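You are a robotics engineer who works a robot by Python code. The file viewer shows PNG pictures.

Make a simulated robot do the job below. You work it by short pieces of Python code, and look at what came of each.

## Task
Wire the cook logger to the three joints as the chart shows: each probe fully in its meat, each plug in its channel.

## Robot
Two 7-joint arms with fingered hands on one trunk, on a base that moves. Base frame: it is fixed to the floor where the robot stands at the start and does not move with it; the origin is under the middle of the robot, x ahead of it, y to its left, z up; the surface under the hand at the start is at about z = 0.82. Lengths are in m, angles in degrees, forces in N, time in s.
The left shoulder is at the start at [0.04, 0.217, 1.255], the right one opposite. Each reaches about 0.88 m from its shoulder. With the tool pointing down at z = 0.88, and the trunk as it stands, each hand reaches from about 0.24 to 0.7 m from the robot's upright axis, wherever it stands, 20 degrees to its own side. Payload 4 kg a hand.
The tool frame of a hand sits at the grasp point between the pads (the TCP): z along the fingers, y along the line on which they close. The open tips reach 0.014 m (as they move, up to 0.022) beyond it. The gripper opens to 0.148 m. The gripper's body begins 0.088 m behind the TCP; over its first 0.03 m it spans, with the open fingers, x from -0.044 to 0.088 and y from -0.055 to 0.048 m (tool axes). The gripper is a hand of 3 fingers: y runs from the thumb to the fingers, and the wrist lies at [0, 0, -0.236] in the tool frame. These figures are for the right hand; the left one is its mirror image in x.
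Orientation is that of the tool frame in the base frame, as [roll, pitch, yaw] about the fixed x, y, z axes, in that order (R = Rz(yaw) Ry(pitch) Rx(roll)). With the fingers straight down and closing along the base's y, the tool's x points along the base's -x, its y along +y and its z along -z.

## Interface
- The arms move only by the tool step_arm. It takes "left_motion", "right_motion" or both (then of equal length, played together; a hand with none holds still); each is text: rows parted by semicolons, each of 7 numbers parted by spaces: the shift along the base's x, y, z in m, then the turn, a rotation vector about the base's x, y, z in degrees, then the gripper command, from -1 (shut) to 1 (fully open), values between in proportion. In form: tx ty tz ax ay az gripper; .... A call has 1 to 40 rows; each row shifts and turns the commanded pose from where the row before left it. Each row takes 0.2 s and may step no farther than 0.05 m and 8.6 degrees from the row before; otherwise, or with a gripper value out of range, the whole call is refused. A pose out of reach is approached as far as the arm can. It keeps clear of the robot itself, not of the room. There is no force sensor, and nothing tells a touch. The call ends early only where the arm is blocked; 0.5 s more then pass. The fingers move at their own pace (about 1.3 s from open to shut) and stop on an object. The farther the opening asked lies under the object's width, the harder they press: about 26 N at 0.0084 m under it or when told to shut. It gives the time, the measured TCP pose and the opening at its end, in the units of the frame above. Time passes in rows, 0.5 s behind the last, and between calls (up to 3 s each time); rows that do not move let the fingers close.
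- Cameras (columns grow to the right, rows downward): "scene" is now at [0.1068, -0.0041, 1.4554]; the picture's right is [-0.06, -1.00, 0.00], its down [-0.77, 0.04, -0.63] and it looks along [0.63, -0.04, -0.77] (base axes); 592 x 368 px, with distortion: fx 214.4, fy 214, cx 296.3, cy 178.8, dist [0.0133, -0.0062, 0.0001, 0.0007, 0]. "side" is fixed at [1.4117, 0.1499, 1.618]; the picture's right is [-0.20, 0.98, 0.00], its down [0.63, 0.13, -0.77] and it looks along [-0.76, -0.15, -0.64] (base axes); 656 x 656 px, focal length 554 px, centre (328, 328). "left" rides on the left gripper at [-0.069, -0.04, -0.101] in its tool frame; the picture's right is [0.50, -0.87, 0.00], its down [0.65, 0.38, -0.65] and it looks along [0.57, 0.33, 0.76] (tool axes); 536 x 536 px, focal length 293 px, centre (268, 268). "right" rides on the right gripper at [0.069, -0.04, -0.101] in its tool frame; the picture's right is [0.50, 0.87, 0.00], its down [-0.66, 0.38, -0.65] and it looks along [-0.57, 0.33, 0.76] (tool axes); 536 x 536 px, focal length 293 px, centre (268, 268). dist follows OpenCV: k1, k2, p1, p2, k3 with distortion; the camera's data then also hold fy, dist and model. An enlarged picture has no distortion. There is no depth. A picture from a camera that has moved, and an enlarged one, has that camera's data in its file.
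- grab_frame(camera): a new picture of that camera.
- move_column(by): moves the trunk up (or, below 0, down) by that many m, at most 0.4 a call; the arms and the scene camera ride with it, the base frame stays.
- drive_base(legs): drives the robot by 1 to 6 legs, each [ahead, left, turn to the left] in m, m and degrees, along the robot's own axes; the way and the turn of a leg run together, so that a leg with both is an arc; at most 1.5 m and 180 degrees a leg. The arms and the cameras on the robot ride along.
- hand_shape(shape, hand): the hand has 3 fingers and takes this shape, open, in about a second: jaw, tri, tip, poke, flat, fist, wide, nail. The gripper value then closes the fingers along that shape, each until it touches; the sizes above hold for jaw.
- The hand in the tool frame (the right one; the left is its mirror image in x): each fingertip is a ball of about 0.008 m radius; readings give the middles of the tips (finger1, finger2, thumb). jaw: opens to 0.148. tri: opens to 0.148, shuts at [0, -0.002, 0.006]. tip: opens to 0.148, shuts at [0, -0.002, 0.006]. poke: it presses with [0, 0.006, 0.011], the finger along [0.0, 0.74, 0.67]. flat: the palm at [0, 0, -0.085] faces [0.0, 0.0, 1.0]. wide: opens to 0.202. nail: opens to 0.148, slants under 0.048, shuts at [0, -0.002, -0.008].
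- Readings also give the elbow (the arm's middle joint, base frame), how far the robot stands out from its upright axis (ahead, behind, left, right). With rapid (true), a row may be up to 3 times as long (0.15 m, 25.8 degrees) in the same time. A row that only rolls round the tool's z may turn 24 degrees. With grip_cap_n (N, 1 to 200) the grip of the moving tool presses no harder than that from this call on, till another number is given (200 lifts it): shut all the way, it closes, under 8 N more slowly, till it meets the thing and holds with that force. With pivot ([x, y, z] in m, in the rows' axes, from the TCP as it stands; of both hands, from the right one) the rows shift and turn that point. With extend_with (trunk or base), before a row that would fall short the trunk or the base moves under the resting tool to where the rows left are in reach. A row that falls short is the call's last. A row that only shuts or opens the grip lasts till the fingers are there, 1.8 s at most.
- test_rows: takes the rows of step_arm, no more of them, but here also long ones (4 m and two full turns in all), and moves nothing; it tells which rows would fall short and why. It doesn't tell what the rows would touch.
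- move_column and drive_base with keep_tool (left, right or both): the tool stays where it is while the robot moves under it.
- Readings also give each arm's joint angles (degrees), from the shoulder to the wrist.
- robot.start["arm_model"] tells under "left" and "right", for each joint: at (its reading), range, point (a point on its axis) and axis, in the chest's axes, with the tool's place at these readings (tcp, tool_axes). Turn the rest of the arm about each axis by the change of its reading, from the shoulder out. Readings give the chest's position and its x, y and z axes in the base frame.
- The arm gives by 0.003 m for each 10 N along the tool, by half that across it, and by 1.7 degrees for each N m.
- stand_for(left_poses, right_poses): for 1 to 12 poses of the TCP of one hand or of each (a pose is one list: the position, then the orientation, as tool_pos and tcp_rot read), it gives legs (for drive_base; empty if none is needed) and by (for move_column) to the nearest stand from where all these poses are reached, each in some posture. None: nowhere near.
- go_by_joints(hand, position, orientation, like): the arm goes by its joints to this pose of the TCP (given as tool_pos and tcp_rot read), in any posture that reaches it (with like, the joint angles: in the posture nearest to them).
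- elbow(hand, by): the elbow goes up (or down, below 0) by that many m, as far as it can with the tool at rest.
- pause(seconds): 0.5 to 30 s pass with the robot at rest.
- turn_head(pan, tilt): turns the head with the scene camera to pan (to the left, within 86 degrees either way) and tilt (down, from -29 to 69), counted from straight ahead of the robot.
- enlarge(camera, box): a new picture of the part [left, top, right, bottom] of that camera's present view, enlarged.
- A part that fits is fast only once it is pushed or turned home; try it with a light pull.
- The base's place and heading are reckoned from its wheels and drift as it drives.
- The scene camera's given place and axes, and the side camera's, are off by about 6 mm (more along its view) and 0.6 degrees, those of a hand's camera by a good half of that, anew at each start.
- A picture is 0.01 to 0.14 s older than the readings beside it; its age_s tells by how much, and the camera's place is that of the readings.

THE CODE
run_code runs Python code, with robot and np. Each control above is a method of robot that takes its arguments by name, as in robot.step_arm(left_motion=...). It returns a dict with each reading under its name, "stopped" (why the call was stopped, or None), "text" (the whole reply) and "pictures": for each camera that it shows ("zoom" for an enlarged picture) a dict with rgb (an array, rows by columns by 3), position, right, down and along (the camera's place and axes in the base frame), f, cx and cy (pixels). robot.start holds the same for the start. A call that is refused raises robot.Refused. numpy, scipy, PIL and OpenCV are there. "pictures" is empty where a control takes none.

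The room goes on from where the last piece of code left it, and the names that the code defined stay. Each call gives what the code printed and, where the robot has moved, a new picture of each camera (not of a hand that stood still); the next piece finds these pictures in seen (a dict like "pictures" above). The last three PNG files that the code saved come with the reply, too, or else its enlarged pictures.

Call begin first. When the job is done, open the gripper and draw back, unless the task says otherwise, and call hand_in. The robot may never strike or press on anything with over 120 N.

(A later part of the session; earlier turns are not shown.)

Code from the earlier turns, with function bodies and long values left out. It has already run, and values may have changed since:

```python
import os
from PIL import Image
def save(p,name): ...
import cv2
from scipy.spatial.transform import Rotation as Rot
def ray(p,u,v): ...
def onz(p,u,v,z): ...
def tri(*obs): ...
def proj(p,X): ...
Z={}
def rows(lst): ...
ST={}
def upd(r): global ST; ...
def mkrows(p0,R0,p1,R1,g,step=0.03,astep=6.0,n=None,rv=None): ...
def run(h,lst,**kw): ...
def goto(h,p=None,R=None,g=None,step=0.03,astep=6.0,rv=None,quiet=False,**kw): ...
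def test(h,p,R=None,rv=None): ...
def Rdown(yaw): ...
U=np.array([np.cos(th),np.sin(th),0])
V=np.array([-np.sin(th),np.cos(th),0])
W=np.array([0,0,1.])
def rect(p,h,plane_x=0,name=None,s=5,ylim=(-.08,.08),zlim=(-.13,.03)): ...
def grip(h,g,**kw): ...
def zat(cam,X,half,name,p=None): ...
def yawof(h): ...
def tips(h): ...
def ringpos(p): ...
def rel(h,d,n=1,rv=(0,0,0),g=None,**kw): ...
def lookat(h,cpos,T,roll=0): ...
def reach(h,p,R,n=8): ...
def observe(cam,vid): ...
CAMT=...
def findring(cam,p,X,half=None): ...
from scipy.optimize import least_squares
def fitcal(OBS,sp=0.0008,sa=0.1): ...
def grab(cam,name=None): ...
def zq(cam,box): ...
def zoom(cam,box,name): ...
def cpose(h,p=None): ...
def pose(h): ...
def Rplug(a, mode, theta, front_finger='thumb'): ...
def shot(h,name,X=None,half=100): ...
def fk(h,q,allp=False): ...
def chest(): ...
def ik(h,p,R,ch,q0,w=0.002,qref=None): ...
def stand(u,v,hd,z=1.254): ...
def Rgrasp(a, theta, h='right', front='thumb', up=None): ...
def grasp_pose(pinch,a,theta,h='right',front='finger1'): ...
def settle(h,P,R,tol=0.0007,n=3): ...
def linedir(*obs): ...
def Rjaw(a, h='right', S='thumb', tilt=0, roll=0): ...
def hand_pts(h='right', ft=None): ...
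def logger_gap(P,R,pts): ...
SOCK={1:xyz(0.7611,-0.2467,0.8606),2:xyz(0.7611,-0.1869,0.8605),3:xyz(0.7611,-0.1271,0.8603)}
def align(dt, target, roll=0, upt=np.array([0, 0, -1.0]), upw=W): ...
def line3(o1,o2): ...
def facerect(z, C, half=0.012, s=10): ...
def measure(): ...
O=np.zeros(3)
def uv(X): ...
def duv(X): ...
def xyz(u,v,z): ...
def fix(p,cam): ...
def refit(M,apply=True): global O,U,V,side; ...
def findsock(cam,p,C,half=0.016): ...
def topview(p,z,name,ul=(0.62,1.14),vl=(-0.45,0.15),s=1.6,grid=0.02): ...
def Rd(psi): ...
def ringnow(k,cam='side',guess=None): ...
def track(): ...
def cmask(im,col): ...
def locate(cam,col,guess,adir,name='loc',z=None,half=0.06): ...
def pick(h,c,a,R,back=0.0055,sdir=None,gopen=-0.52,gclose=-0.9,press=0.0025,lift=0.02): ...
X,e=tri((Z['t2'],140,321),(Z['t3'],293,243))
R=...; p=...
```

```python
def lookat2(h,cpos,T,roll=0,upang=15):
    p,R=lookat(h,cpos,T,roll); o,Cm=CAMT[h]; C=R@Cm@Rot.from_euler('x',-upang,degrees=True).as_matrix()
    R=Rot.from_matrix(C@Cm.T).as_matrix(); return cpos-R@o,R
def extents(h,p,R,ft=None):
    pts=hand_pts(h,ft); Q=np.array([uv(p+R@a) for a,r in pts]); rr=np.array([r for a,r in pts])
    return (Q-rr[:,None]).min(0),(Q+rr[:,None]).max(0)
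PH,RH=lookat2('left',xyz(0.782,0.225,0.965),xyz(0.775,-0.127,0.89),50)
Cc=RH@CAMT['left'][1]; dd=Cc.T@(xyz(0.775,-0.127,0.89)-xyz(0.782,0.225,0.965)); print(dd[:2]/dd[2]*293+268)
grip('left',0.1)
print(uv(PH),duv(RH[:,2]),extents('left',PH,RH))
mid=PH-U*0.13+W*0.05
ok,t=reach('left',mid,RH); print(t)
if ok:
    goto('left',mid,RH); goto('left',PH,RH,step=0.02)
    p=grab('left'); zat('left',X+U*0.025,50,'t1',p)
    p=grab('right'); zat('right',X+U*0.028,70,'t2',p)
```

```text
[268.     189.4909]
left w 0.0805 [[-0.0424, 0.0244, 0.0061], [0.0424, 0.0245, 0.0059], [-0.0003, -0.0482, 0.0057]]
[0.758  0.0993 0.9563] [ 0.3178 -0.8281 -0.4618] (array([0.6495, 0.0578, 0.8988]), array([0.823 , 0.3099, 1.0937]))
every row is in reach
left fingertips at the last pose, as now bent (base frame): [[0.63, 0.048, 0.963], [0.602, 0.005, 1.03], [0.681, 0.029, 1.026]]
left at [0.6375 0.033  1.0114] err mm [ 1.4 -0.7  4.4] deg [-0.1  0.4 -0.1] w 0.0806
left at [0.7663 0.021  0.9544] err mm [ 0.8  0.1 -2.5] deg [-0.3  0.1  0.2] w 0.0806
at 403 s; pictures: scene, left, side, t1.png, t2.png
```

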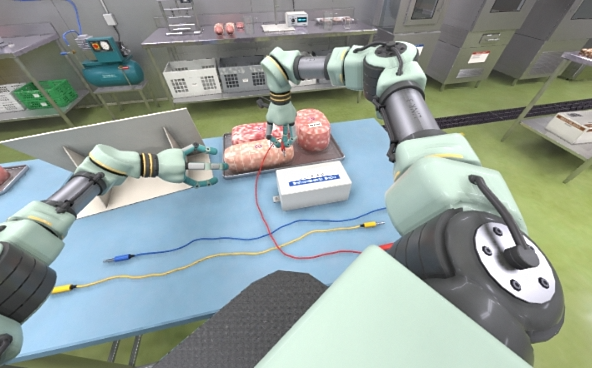

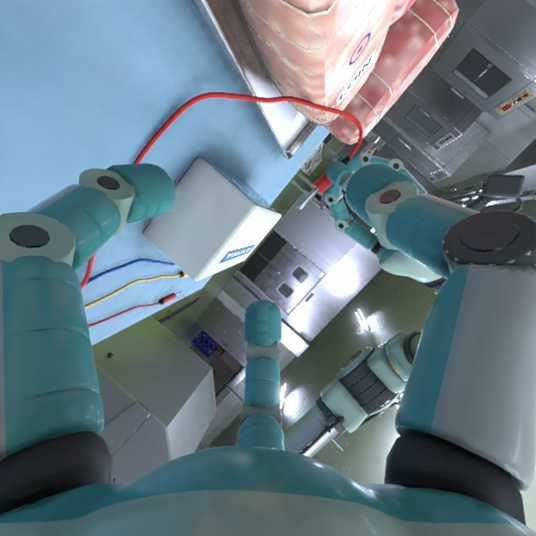

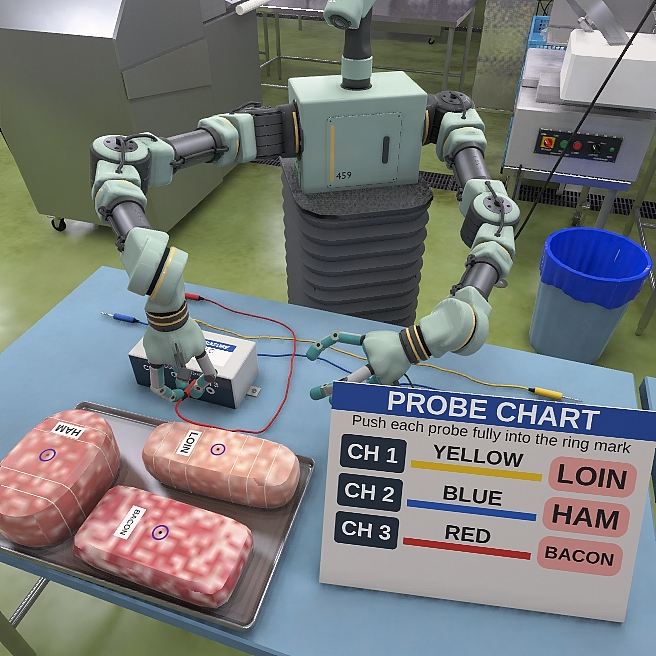

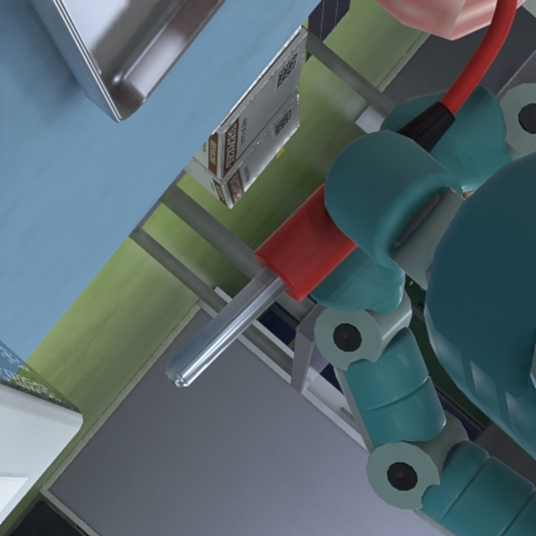

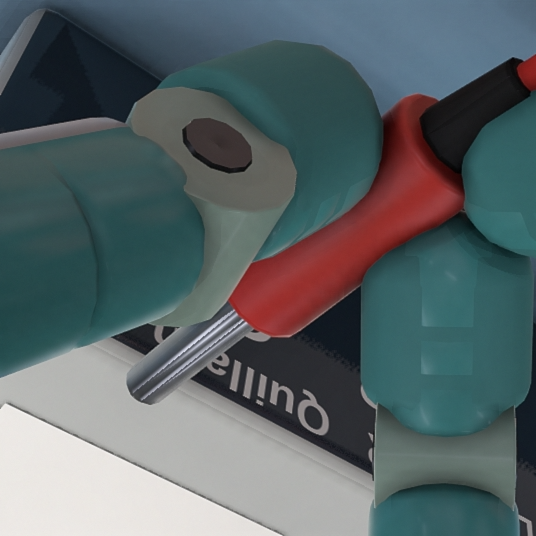

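```python
def inhand(h,obs_tip,obs_back,pic):
    X,e=tri(*obs_tip); Bk,e2=tri(*obs_back)
    d=linedir(*[(a_[0],b_[1:],a_[1:]) for a_,b_ in zip(obs_tip,obs_back)])
    t,R=cpose(h,pic); print('len',np.linalg.norm(X-Bk),e,e2,'tip',uv(X),'dir',duv(d),duv((X-Bk)/np.linalg.norm(X-Bk)))
    print('tool',R.T@(X-t),R.T@d); return R.T@(X-t),R.T@d
t1,t2=Z['t1'],Z['t2']
Xt,dt=inhand('right',[(t1,181,372),(t2,147,385)],[(t1,447,108),(t2,522,73)],t2)
pts=hand_pts()
def box_gap(P,R,pts,lo,hi):
    return min(np.linalg.norm(np.maximum(0,np.maximum(np.array(lo)-uv(P+R@p),uv(P+R@p)-np.array(hi))))-r for p,r in pts)
LOIN=([0.868,-0.17,0.8],[0.96,0.09,0.899])
for roll in [0,10,20,30]:
    Ri=align(dt,-U,roll)
    print(roll,[round(logger_gap(SOCK[3]-U*(dep-0.002)-Ri@Xt,Ri,pts)*1000,1) for dep in (0,0.01,0.015,0.02,0.025,0.029)],'loin',[round(box_gap(SOCK[3]-U*(dep-0.002)-Ri@Xt,Ri,pts,*LOIN)*1000,1) for dep in (-0.008,0)],extents('right',SOCK[3]-Ri@Xt,Ri)[1])
```

```text
len 0.07366846818608462 [0.0005, 0.0005] [0.0007, 0.0007] tip [ 0.7855 -0.1114  0.9328] dir [-0.9957  0.0414 -0.0826] [-0.9957  0.0435 -0.0822]
tool [-0.053  -0.016   0.0127] [-0.9753 -0.2061  0.0799]
0 [np.float64(19.6), np.float64(10.5), np.float64(6.3), np.float64(2.0), np.float64(-2.1), np.float64(-5.5)] loin [np.float64(-8.4), np.float64(-3.6)] [ 0.9022 -0.0601  1.1133]
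10 [np.float64(21.9), np.float64(13.2), np.float64(9.0), np.float64(4.6), np.float64(0.3), np.float64(-3.2)] loin [np.float64(-7.6), np.float64(-1.9)] [ 0.9022 -0.0429  1.1109]
20 [np.float64(23.6), np.float64(14.9), np.float64(10.5), np.float64(6.1), np.float64(1.8), np.float64(-1.7)] loin [np.float64(-6.8), np.float64(-1.1)] [ 0.9022 -0.0152  1.1024]
30 [np.float64(24.4), np.float64(15.6), np.float64(11.3), np.float64(6.8), np.float64(2.5), np.float64(-1.1)] loin [np.float64(-6.8), np.float64(-1.3)] [0.9022 0.0179 1.0878]
at 403 s; pictures: none, as the robot has not moved
```

```python
Ri=align(dt,-U,15)
def tippose(S,s,Ri,Xt,up=0,ax=None): return S+(U if ax is None else ax)*(s+0.002)+W*up-Ri@Xt
goto('right',tippose(SOCK[3],0.006,Ri,Xt,0.065),Ri,step=0.01,astep=4)
settle('right',tippose(SOCK[3],0.006,Ri,Xt,0.065),Ri,tol=0.001,n=1)
goto('right',tippose(SOCK[3],0.005,Ri,Xt,0.025),Ri,step=0.008)
def look(S,n1='t1',n2='t2',hl=46,hr=60):
    t,R=pose('right'); Xp=t+R@Xt
    zat('left',(Xp+S)/2+U*0.015,hl,n1); zat('right',(Xp+S)/2+U*0.005,hr,n2)
    print('predicted tip - socket mm',np.round(duv(Xp-S)*1000,1),ST['right_fingertips'])
look(SOCK[3]); zat('side',SOCK[3]+U*0.05+W*0.03,60,'t3')
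```

```text
right at [ 0.8094 -0.2133  0.9344] err mm [-0.2 -0.2 -1. ] deg [ 0.1  0.2 -0.1] w 0.0203
settled err [-1.8  2.4 -1.5] [ 0.1  0.2 -0.2]
right at [ 0.8081 -0.2121  0.896 ] err mm [-0.5  1.   0.5] deg [-0.1 -0.2  0.3] w 0.0202
predicted tip - socket mm [ 6.5  0.6 25.3] [[0.01, 0.0066, 0.0023], [-0.0062, 0.0058, 0.0013], [0.0002, -0.0156, 0.0042]]
at 406 s; pictures: scene, right, side, t1.png, t2.png, t3.png
```

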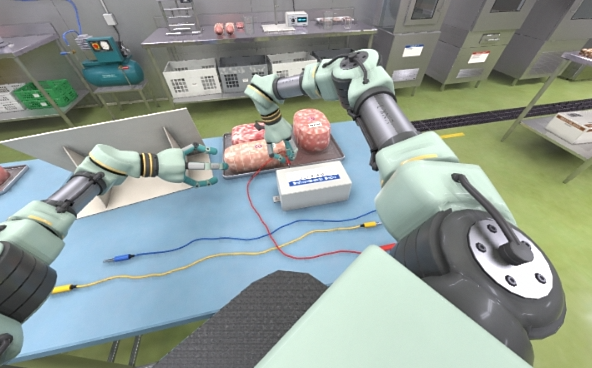

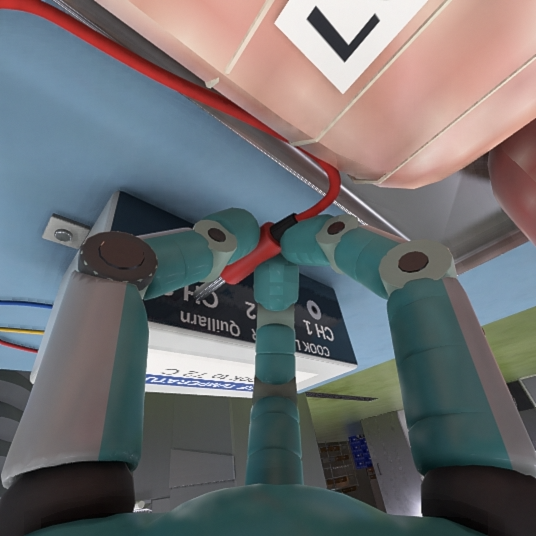

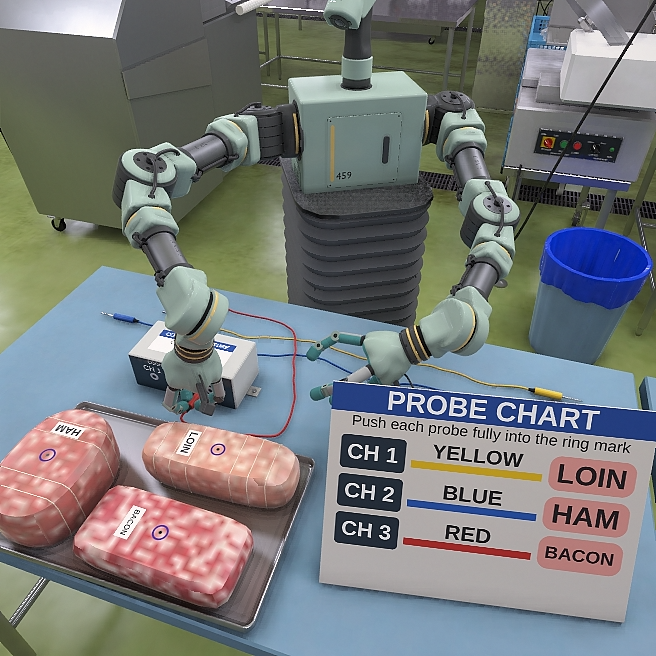

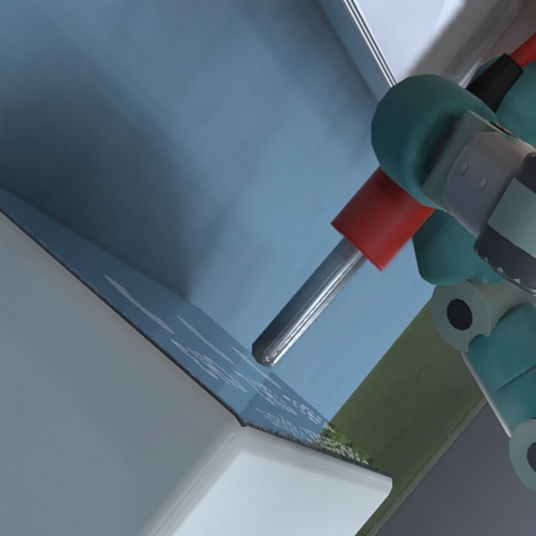

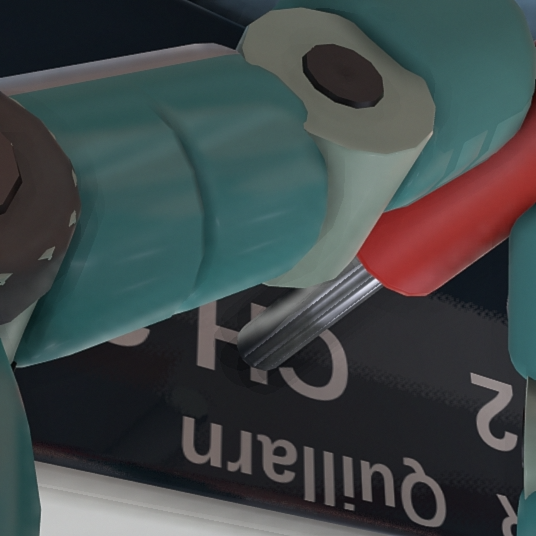

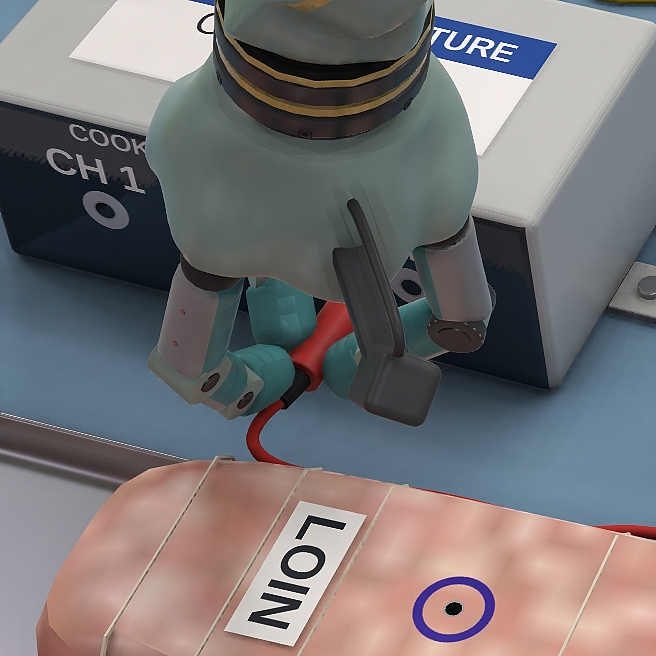

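```python
rel('right',-W*0.0253-V*0.0006,n=5)
def mark(name,marks):
    p=Z[name]; im=np.ascontiguousarray(p['rgb'].copy())
    for X,col in marks:
        u,v=proj(p,X); cv2.drawMarker(im,(int(round(u-.5)),int(round(v-.5))),col,cv2.MARKER_CROSS,9,1)
    Image.fromarray(im).save(name+'.png')
def look(S,hl=45,hr=45):
    t,R=pose('right'); Xp=t+R@Xt
    zat('left',S+U*0.02,hl,'t1'); zat('right',S+U*0.008,hr,'t2')
    for n in('t1','t2'): mark(n,[(S,(0,255,0)),(Xp,(255,255,0))])
    print('predicted tip - socket mm',np.round(duv(Xp-S)*1000,1),ST['right_fingertips'])
look(SOCK[3])
```

```text
predicted tip - socket mm [ 6.  -0.3  0.3] [[0.01, 0.0066, 0.0023], [-0.0062, 0.0058, 0.0013], [0.0002, -0.0156, 0.0042]]
at 408 s; pictures: scene, right, side, t1.png, t2.png
```

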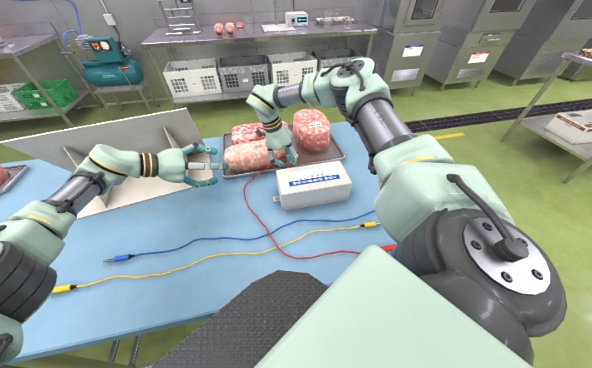

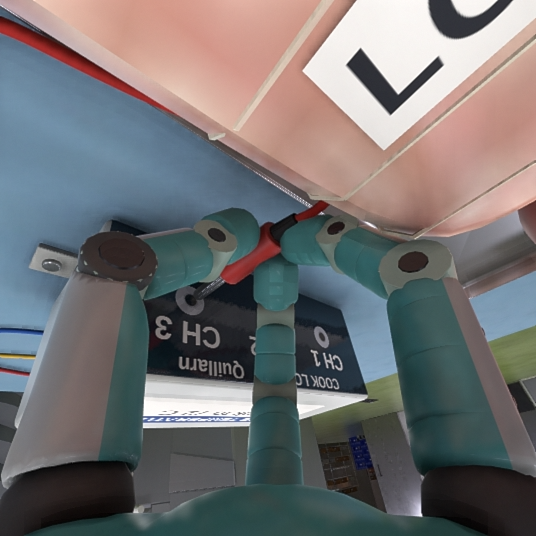

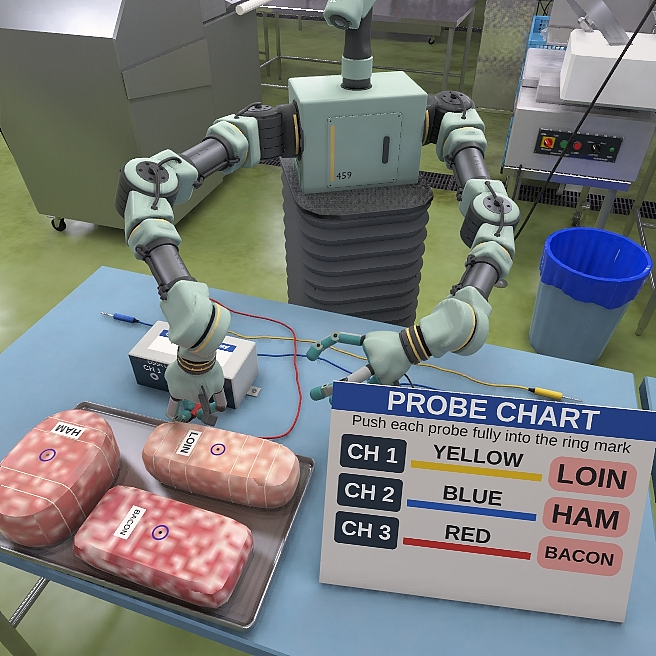

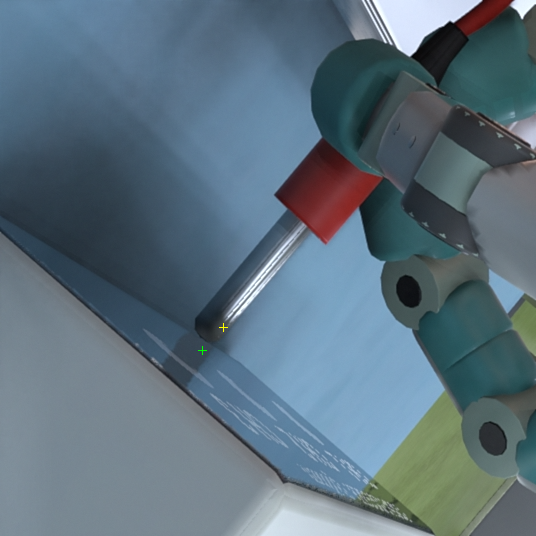

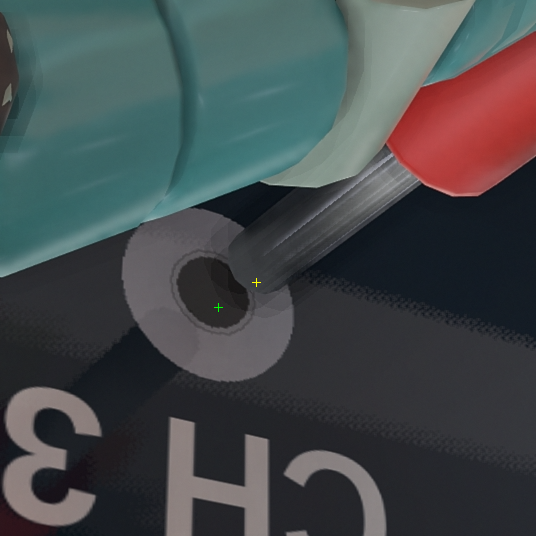

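```python
def offset(S,*obs):
    # obs: (picture, tip px, socket px); offset of the tip from the socket, bias of each camera cancels
    def res(d):
        r=[]
        for p,tp,sp in obs:
            r+=list((proj(p,S+d)-proj(p,S)-(np.array(tp)-sp))/p['f']*np.linalg.norm(S-p['position'])*1000)
        return r
    s=least_squares(res,np.zeros(3),x_scale=0.001); print('offset mm',np.round(duv(s.x)*1000,1),'res',np.round(s.fun,2)); return s.x
def crop(name,c,half,out,scale=4,gain=1.0):
    im=Z[name]['rgb']; x0,y0=int(c[0]-half),int(c[1]-half)
    sub=np.clip(im[y0:y0+2*half,x0:x0+2*half].astype(float)*gain,0,255).astype('u1')
    sub=np.ascontiguousarray(cv2.resize(sub,None,fx=scale,fy=scale,interpolation=cv2.INTER_CUBIC))
    for i in range(0,2*half):
        if (x0+i)%20==0: cv2.line(sub,(i*scale,0),(i*scale,8),(255,255,0),1); cv2.putText(sub,str(x0+i),(i*scale+2,20),0,.4,(255,255,0),1)
        if (y0+i)%20==0: cv2.line(sub,(0,i*scale),(8,i*scale),(255,255,0),1); cv2.putText(sub,str(y0+i),(10,i*scale+4),0,.4,(255,255,0),1)
    Image.fromarray(sub).save(out+'.png')
d_=offset(SOCK[3],(Z['t1'],(210,327),(178,357.5)),(Z['t2'],(252,263),(213,293)))
crop('t1',(200,340),80,'c1',gain=1.4); crop('t2',(230,280),80,'c2',gain=2)
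print(duv(linedir((Z['t1'],(457,30),(210,327)),(Z['t2'],(405,165),(252,263)))))
```

```text
offset mm [8.7 1.3 1.7] res [-0. -0. -0.  0.]
[-0.9904  0.1381  0.0078]
at 408 s; pictures: c1.png, c2.png
```

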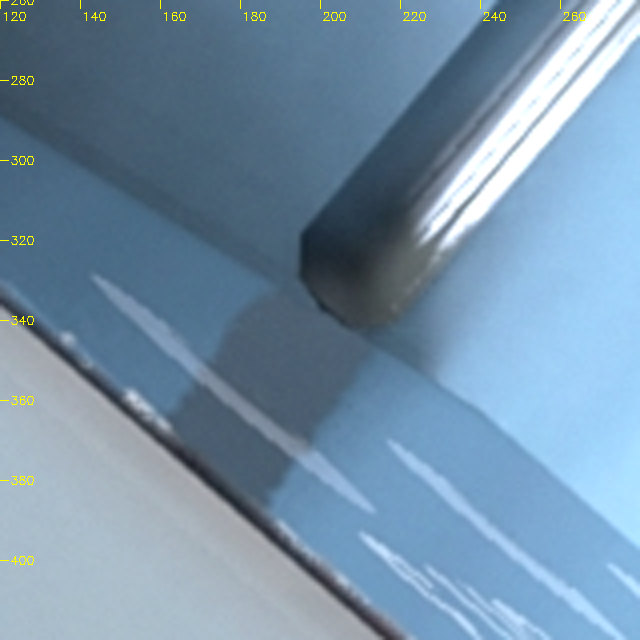

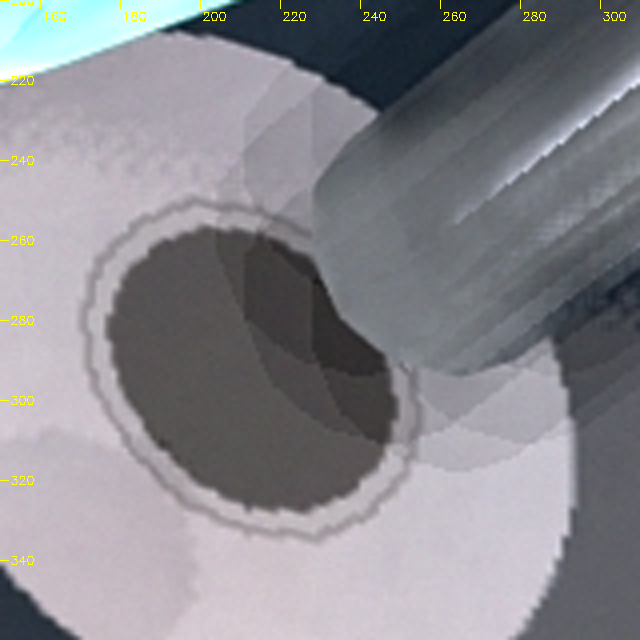

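```python
d_=offset(SOCK[3],(Z['t1'],(207,329),(178,357.5)),(Z['t2'],(251,268),(213,292)))
print(duv(linedir((Z['t1'],(459,29),(207,329)),(Z['t2'],(404,165),(251,268)))))
def drawplug(name,X,d,out,Lp=0.0275,Lb=0.035,rp=0.003,rb=0.007,shift=(0,0),gain=1.0):
    p=Z[name]; im=np.ascontiguousarray(np.clip(p['rgb']*gain,0,255).astype('u1'))
    n=np.cross(d,X-p['position']); n/=np.linalg.norm(n)
    def P_(Y): return tuple(int(round((k-.5)*16)) for k in proj(p,Y)+shift)
    for s0,s1,r in [(0,Lp,rp),(Lp,Lp+Lb,rb)]:
        for sg in(-1,1): cv2.line(im,P_(X-d*s0+n*r*sg),P_(X-d*s1+n*r*sg),(0,255,0),1,cv2.LINE_AA,4)
    cv2.line(im,P_(X+n*rp),P_(X-n*rp),(0,255,0),1,cv2.LINE_AA,4)
    Image.fromarray(im).save(out+'.png')
S=SOCK[3]
drawplug('t1',S+d_,-U,'c1',shift=np.array((178,357.5))-proj(Z['t1'],S))
drawplug('t2',S+d_,-U,'c2',shift=np.array((213,292))-proj(Z['t2'],S),gain=1.5)
```

```text
offset mm [7.9 0.9 1.5] res [ 0.09  0.21  0.   -0.23]
[-0.9956  0.0929 -0.0109]
at 408 s; pictures: c1.png, c2.png
```

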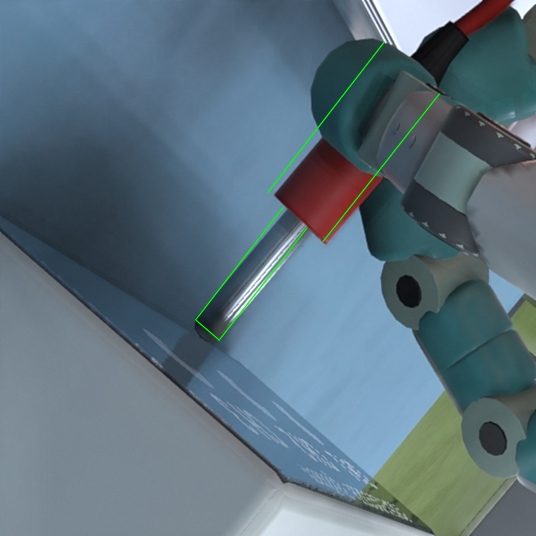

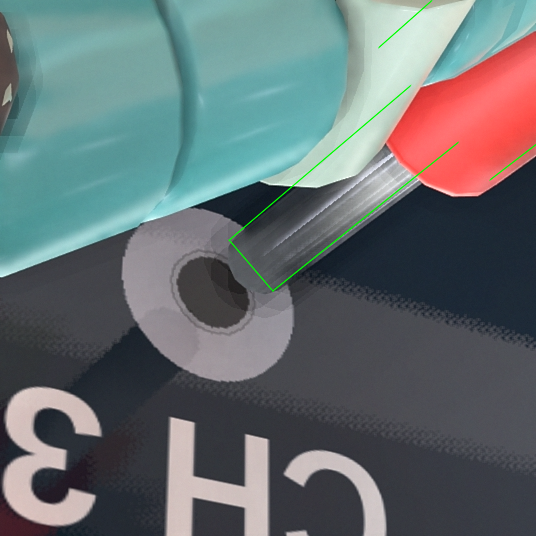

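```python
def about(h,Xp,rv,d=np.zeros(3),n=2):
    t,R=pose(h); Rr=Rot.from_rotvec(rv,degrees=True).as_matrix()
    return rel(h,Xp+Rr@(t-Xp)-t+d,n=n,rv=rv)
about('right',S+d_,V*1.8,-V*0.0009-W*0.0015-U*0.0035)
def look(S,hl=45,hr=45):
    t,R=pose('right'); Xp=t+R@Xt
    zat('left',S+U*0.02,hl,'t1'); zat('right',S+U*0.008,hr,'t2')
    print('predicted tip - socket mm',np.round(duv(Xp-S)*1000,1),ST['right_fingertips'])
look(S); os.remove('t1.png'); os.remove('t2.png')
crop('t1',(210,320),90,'c1',gain=1.4); crop('t2',(240,270),120,'c2',scale=3,gain=1.8)
```

```text
predicted tip - socket mm [ 4.6 -2.3 -0.8] [[0.01, 0.0066, 0.0023], [-0.0062, 0.0058, 0.0013], [0.0002, -0.0156, 0.0042]]
at 409 s; pictures: scene, side, c1.png, c2.png
```

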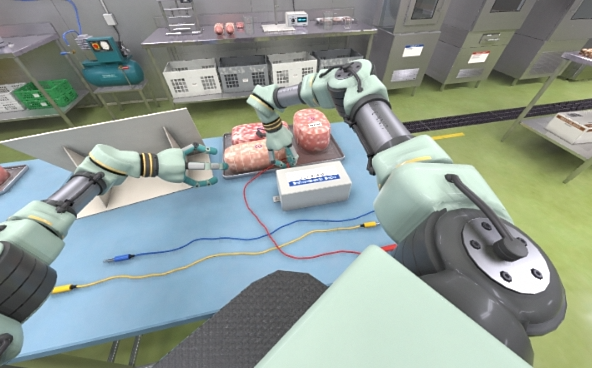

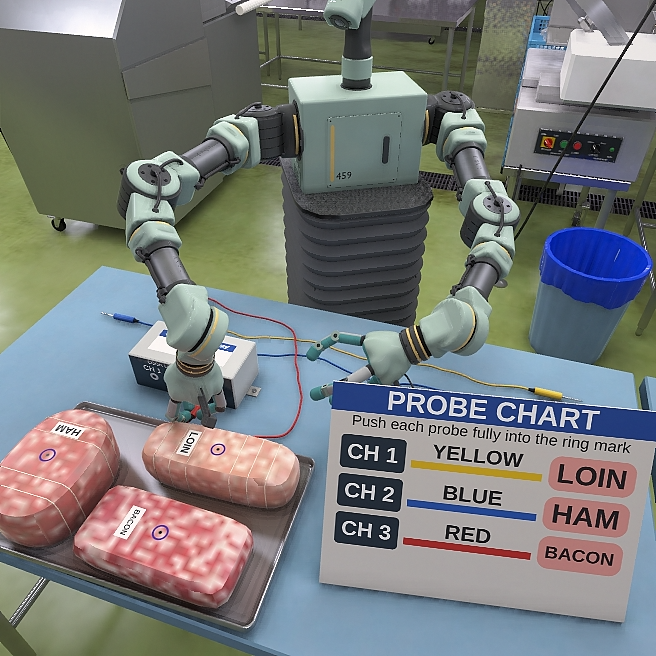

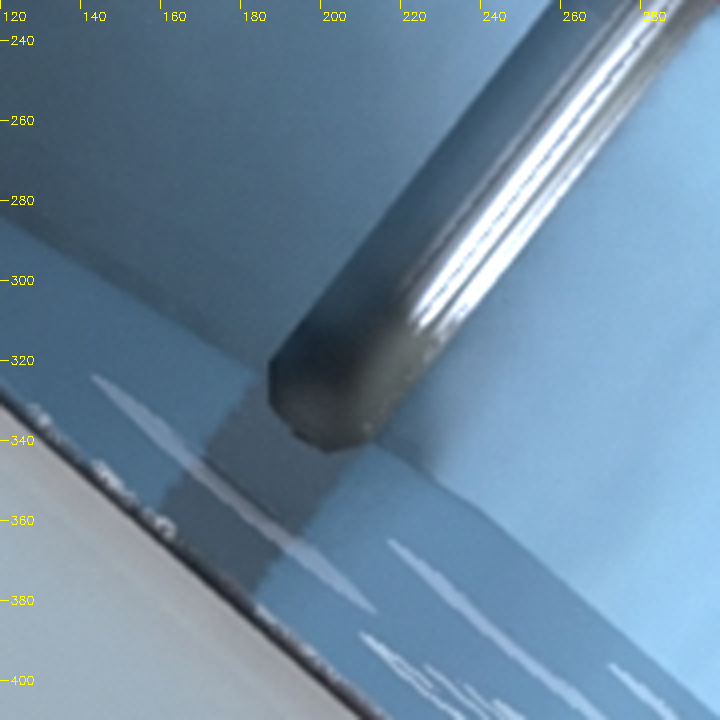

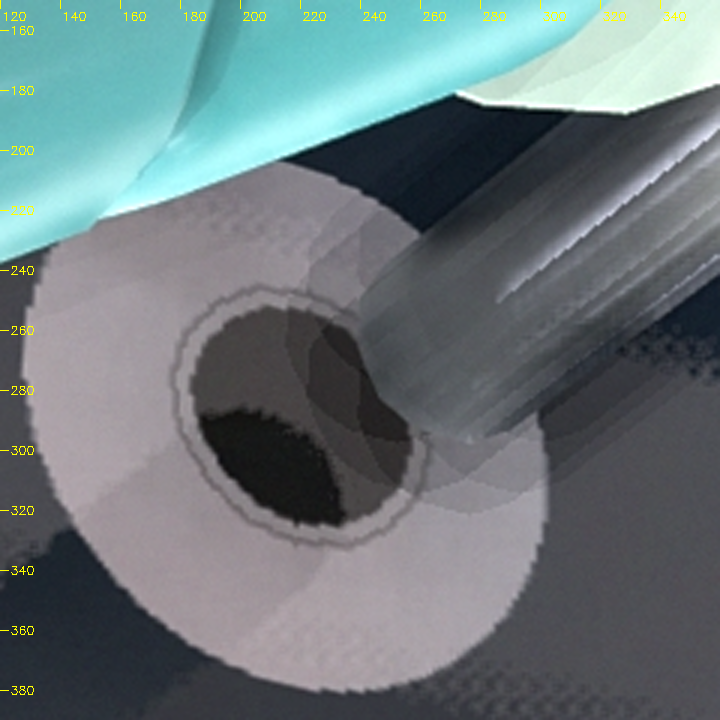

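```python
d_=offset(SOCK[3],(Z['t1'],(198.5,330),(178.5,353)),(Z['t2'],(262,269),(220,288.5)))
rel('right',-U*0.003-V*(d_@V)-W*d_[2],n=2)
def look2(S,c1=(210,320),c2=(240,270)):
    look(S); os.remove('t1.png'); os.remove('t2.png')
    crop('t1',c1,90,'c1',gain=1.4); crop('t2',c2,120,'c2',scale=3,gain=1.8)
look2(S)
```

```text
offset mm [ 5.9 -0.8  0.3] res [ 0.1   0.21  0.   -0.24]
predicted tip - socket mm [ 1.3 -1.4 -2.8] [[0.01, 0.0066, 0.0023], [-0.0062, 0.0058, 0.0013], [0.0002, -0.0156, 0.0042]]
at 410 s; pictures: scene, right, side, c1.png, c2.png
```

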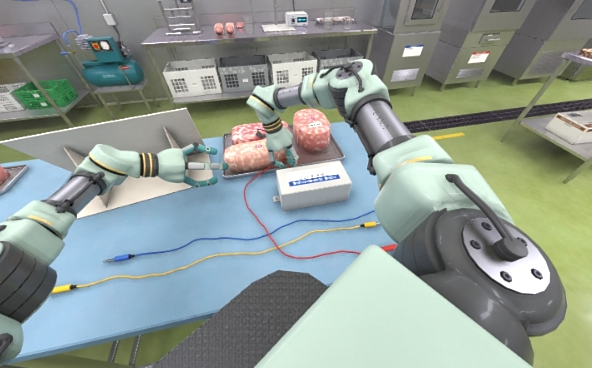

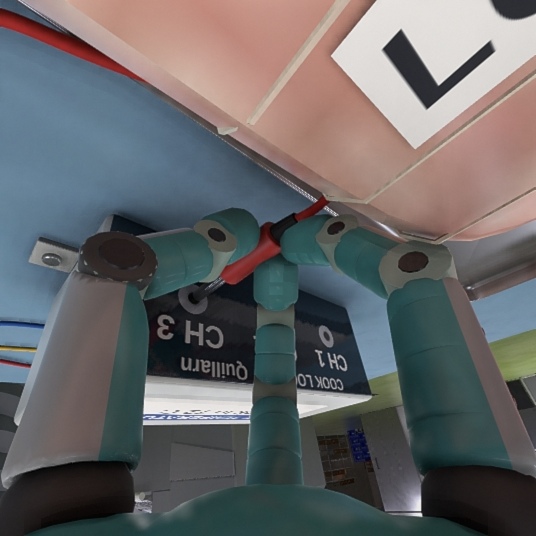

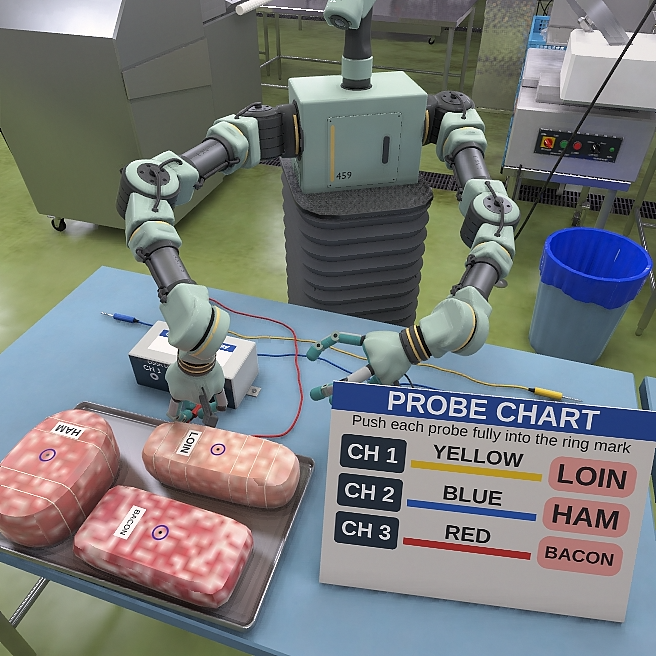

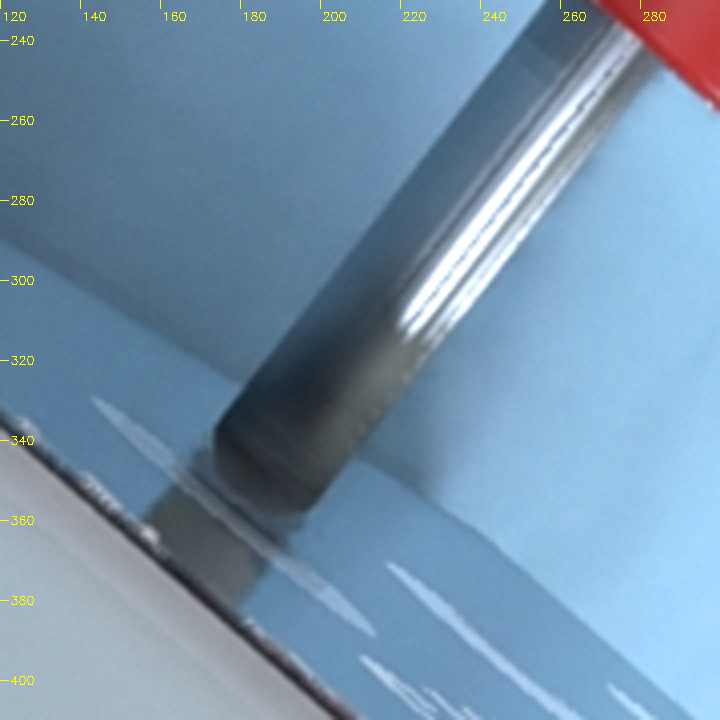

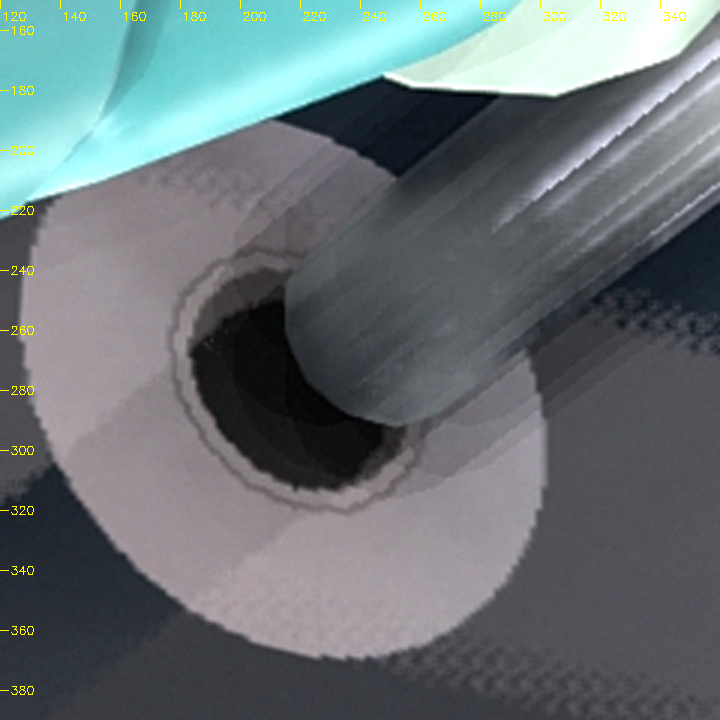

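```python
d_=offset(SOCK[3],(Z['t1'],(185.5,347),(178.5,359)),(Z['t2'],(238,265),(220,276)))
rel('right',-U*0.003-V*(d_@V)*0.7-W*d_[2]*0.7,n=2)
rel('right',-U*0.004,n=3)
look(S,hr=70)
```

```text
offset mm [ 2.6 -0.2 -0.2] res [ 0.11  0.21  0.   -0.25]
predicted tip - socket mm [-6.5 -0.9 -1.9] [[0.01, 0.0066, 0.0023], [-0.0062, 0.0058, 0.0013], [0.0002, -0.0156, 0.0042]]
at 411 s; pictures: scene, right, side, t1.png, t2.png
```

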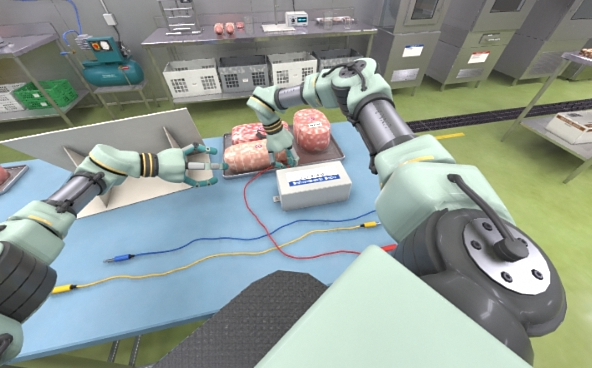

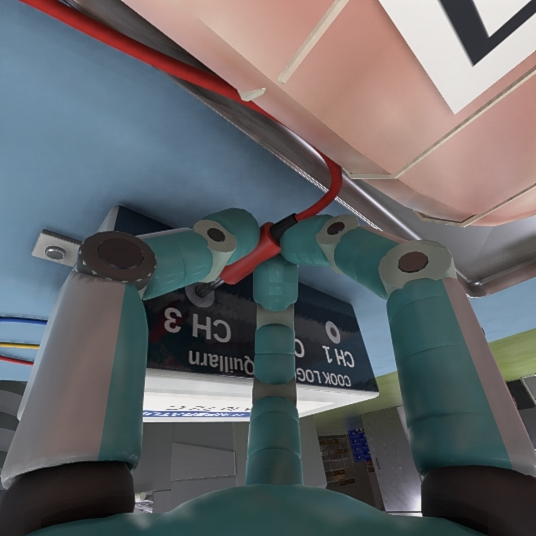

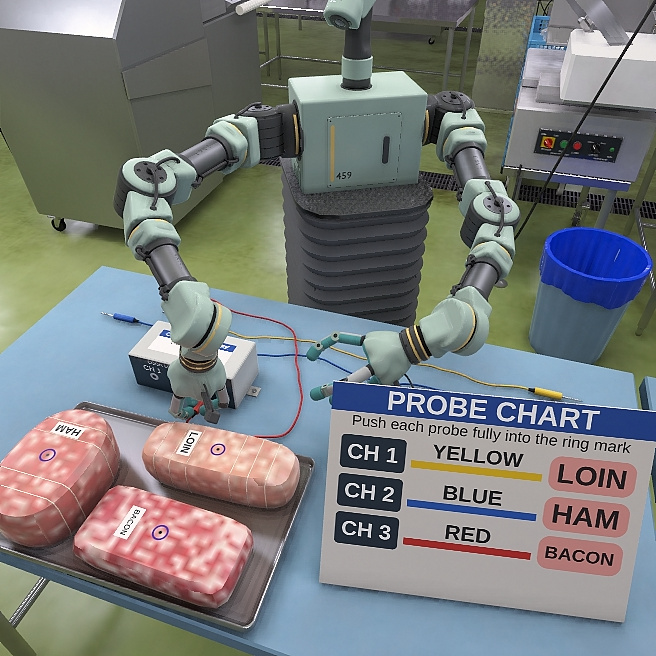

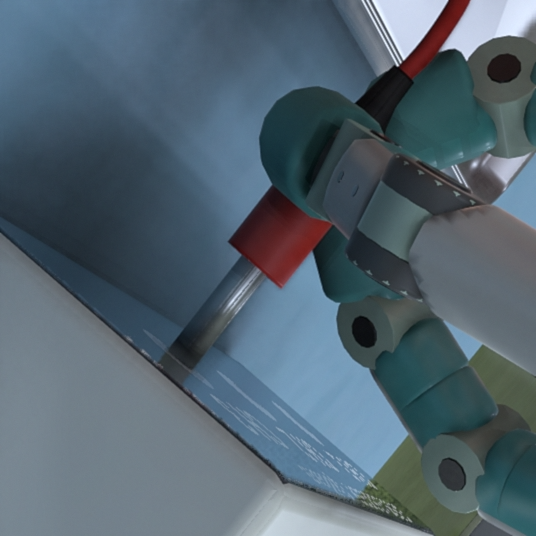

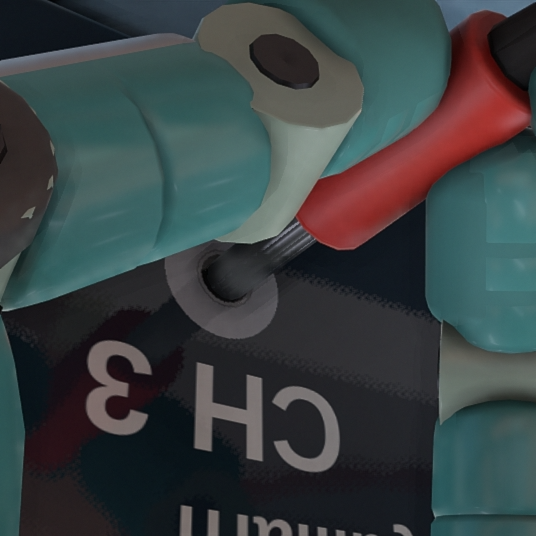

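```python
def onv(p,px,py,S):
    o,d=ray(p,px,py); return o+d*((S-o)@V)/(d@V)
BIASL=onv(Z['t1'],178.5,358,S)-S; print(duv(BIASL))
def gapL(S,col,name=None):
    q=zat('left',S+U*0.02,45,'tmp'); os.remove('tmp.png')
    m=cv2.morphologyEx(cmask(q['rgb'],col).astype('u1'),cv2.MORPH_OPEN,np.ones((7,7),'u1'))
    ys,xs=np.nonzero(m)
    D=q['along']+((xs+.5-q['cx'])/q['f'])[:,None]*q['right']+((ys+.5-q['cy'])/q['f'])[:,None]*q['down']
    P=q['position']+D*(((S-q['position'])@V)/(D@V))[:,None]-S-BIASL
    k=(abs(P[:,2])<0.012)&(P@U>-0.003)&(P@U<0.045)
    if name: Z[name]=q; save(q,name+'.png')
    if k.sum()<30: return None
    u=P[k]@U; u0=np.percentile(u,1); kk=u<u0+0.004
    return round(u0*1000,1),round((P[k][kk,2].max()+P[k][kk,2].min())*500,1)
def bodyR(col):
    q=zq('right',[190,190,320,320]); m=cv2.morphologyEx(cmask(q['rgb'],col).astype('u1'),cv2.MORPH_OPEN,np.ones((9,9),'u1'))
    n,lab,st,cen=cv2.connectedComponentsWithStats(m); i=1+np.argmax(st[1:,4]); x,y,w,h=st[i,:4]; return int(x),int(y+h),int(x+w),int(y)
print(gapL(S,'red'),bodyR('red'))
for i in range(4):
    rel('right',-U*0.004,n=2)
    t,R=pose('right'); print(np.round(duv(t+R@Xt-S)*1000,1),gapL(S,'red','t1'),bodyR('red'),ST['right_fingertips'])
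zat('right',S+U*0.015,80,'t2');
```

```text
[-0.0042  0.     -0.0031]
(np.float64(23.8), np.float64(1.6)) (123, 386, 373, 133)
[-10.1  -1.3  -1.8] (np.float64(20.5), np.float64(1.1)) (122, 388, 373, 133) [[0.01, 0.0066, 0.0023], [-0.0062, 0.0058, 0.0013], [0.0002, -0.0156, 0.0042]]
[-13.6  -2.7  -2. ] (np.float64(17.5), np.float64(1.5)) (123, 388, 369, 134) [[0.0081, 0.0073, 0.0029], [-0.0062, 0.0058, 0.0013], [-0.0001, -0.0153, 0.0042]]
[-17.2  -0.2  -1.6] (np.float64(13.2), np.float64(1.6)) (122, 388, 366, 132) [[0.0076, 0.0062, 0.0032], [-0.0072, 0.0046, 0.002], [-0.0003, -0.0156, 0.0037]]
[-19.   -1.3  -2.8] (np.float64(11.5), np.float64(2.5)) (123, 383, 367, 127) [[0.0083, 0.0054, 0.0021], [-0.0074, 0.0057, 0.0036], [-0.0003, -0.0156, 0.0037]]
at 415 s; pictures: scene, right, side, t1.png, t2.png
```

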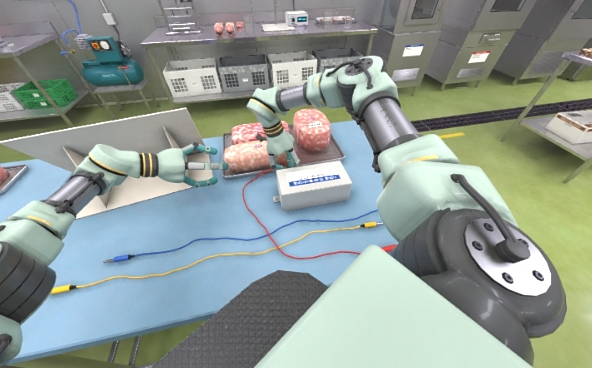

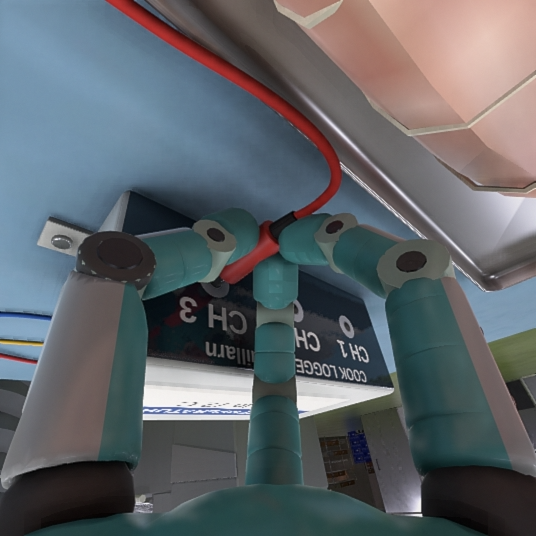

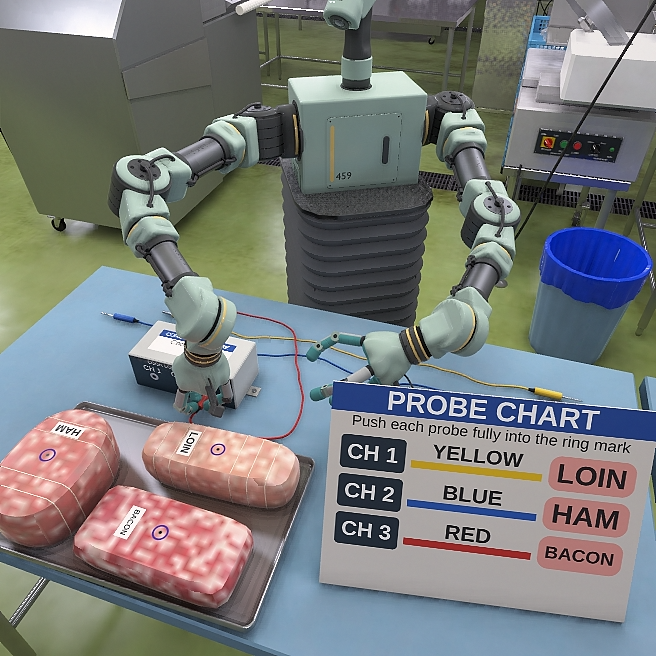

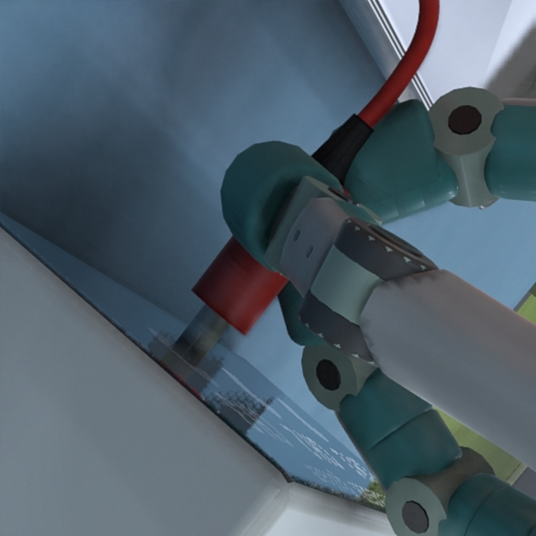

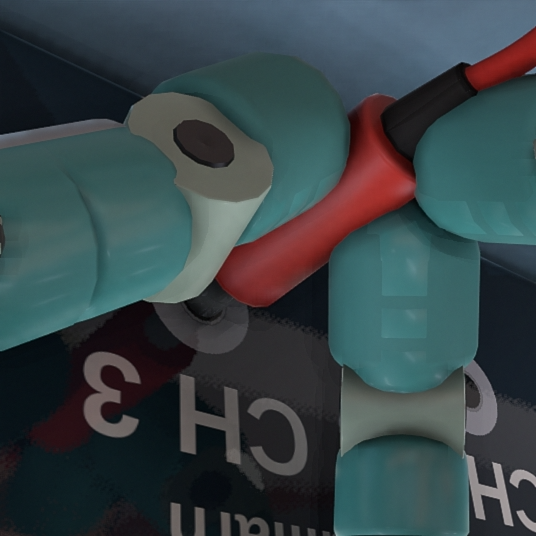

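```python
def push(d,col,S,n=2):
    rel('right',d,n=n)
    t,R=pose('right'); g=gapL(S,col,'t1')
    print(np.round(duv(t+R@Xt-S)*1000,1),g,bodyR(col),ST['right_fingertips'],'knuckle gap',round(logger_gap(t-O*0,R,hand_pts())*1000,1)); return g
push(-W*0.0012,'red',S)
for i in range(2): push(-U*0.0025,'red',S)
zat('right',S+U*0.015,80,'t2');
```

```text
[-20.5  -1.2  -1.7] (np.float64(11.3), np.float64(1.7)) (122, 387, 368, 129) [[0.0083, 0.0054, 0.0021], [-0.0075, 0.0048, 0.0023], [-0.0003, -0.0156, 0.0037]] knuckle gap 2.7
[-19.8  -1.8  -2.8] (np.float64(10.9), np.float64(2.2)) (122, 387, 369, 129) [[0.0083, 0.0054, 0.0021], [-0.0075, 0.0048, 0.0023], [-0.0003, -0.0156, 0.0037]] knuckle gap 2.7
[-23.3  -0.7  -1.5] (np.float64(7.8), np.float64(2.0)) (121, 388, 368, 129) [[0.0083, 0.0054, 0.0021], [-0.0075, 0.0048, 0.0023], [-0.0003, -0.0156, 0.0037]] knuckle gap 0.2
at 418 s; pictures: scene, right, side, t1.png, t2.png
```

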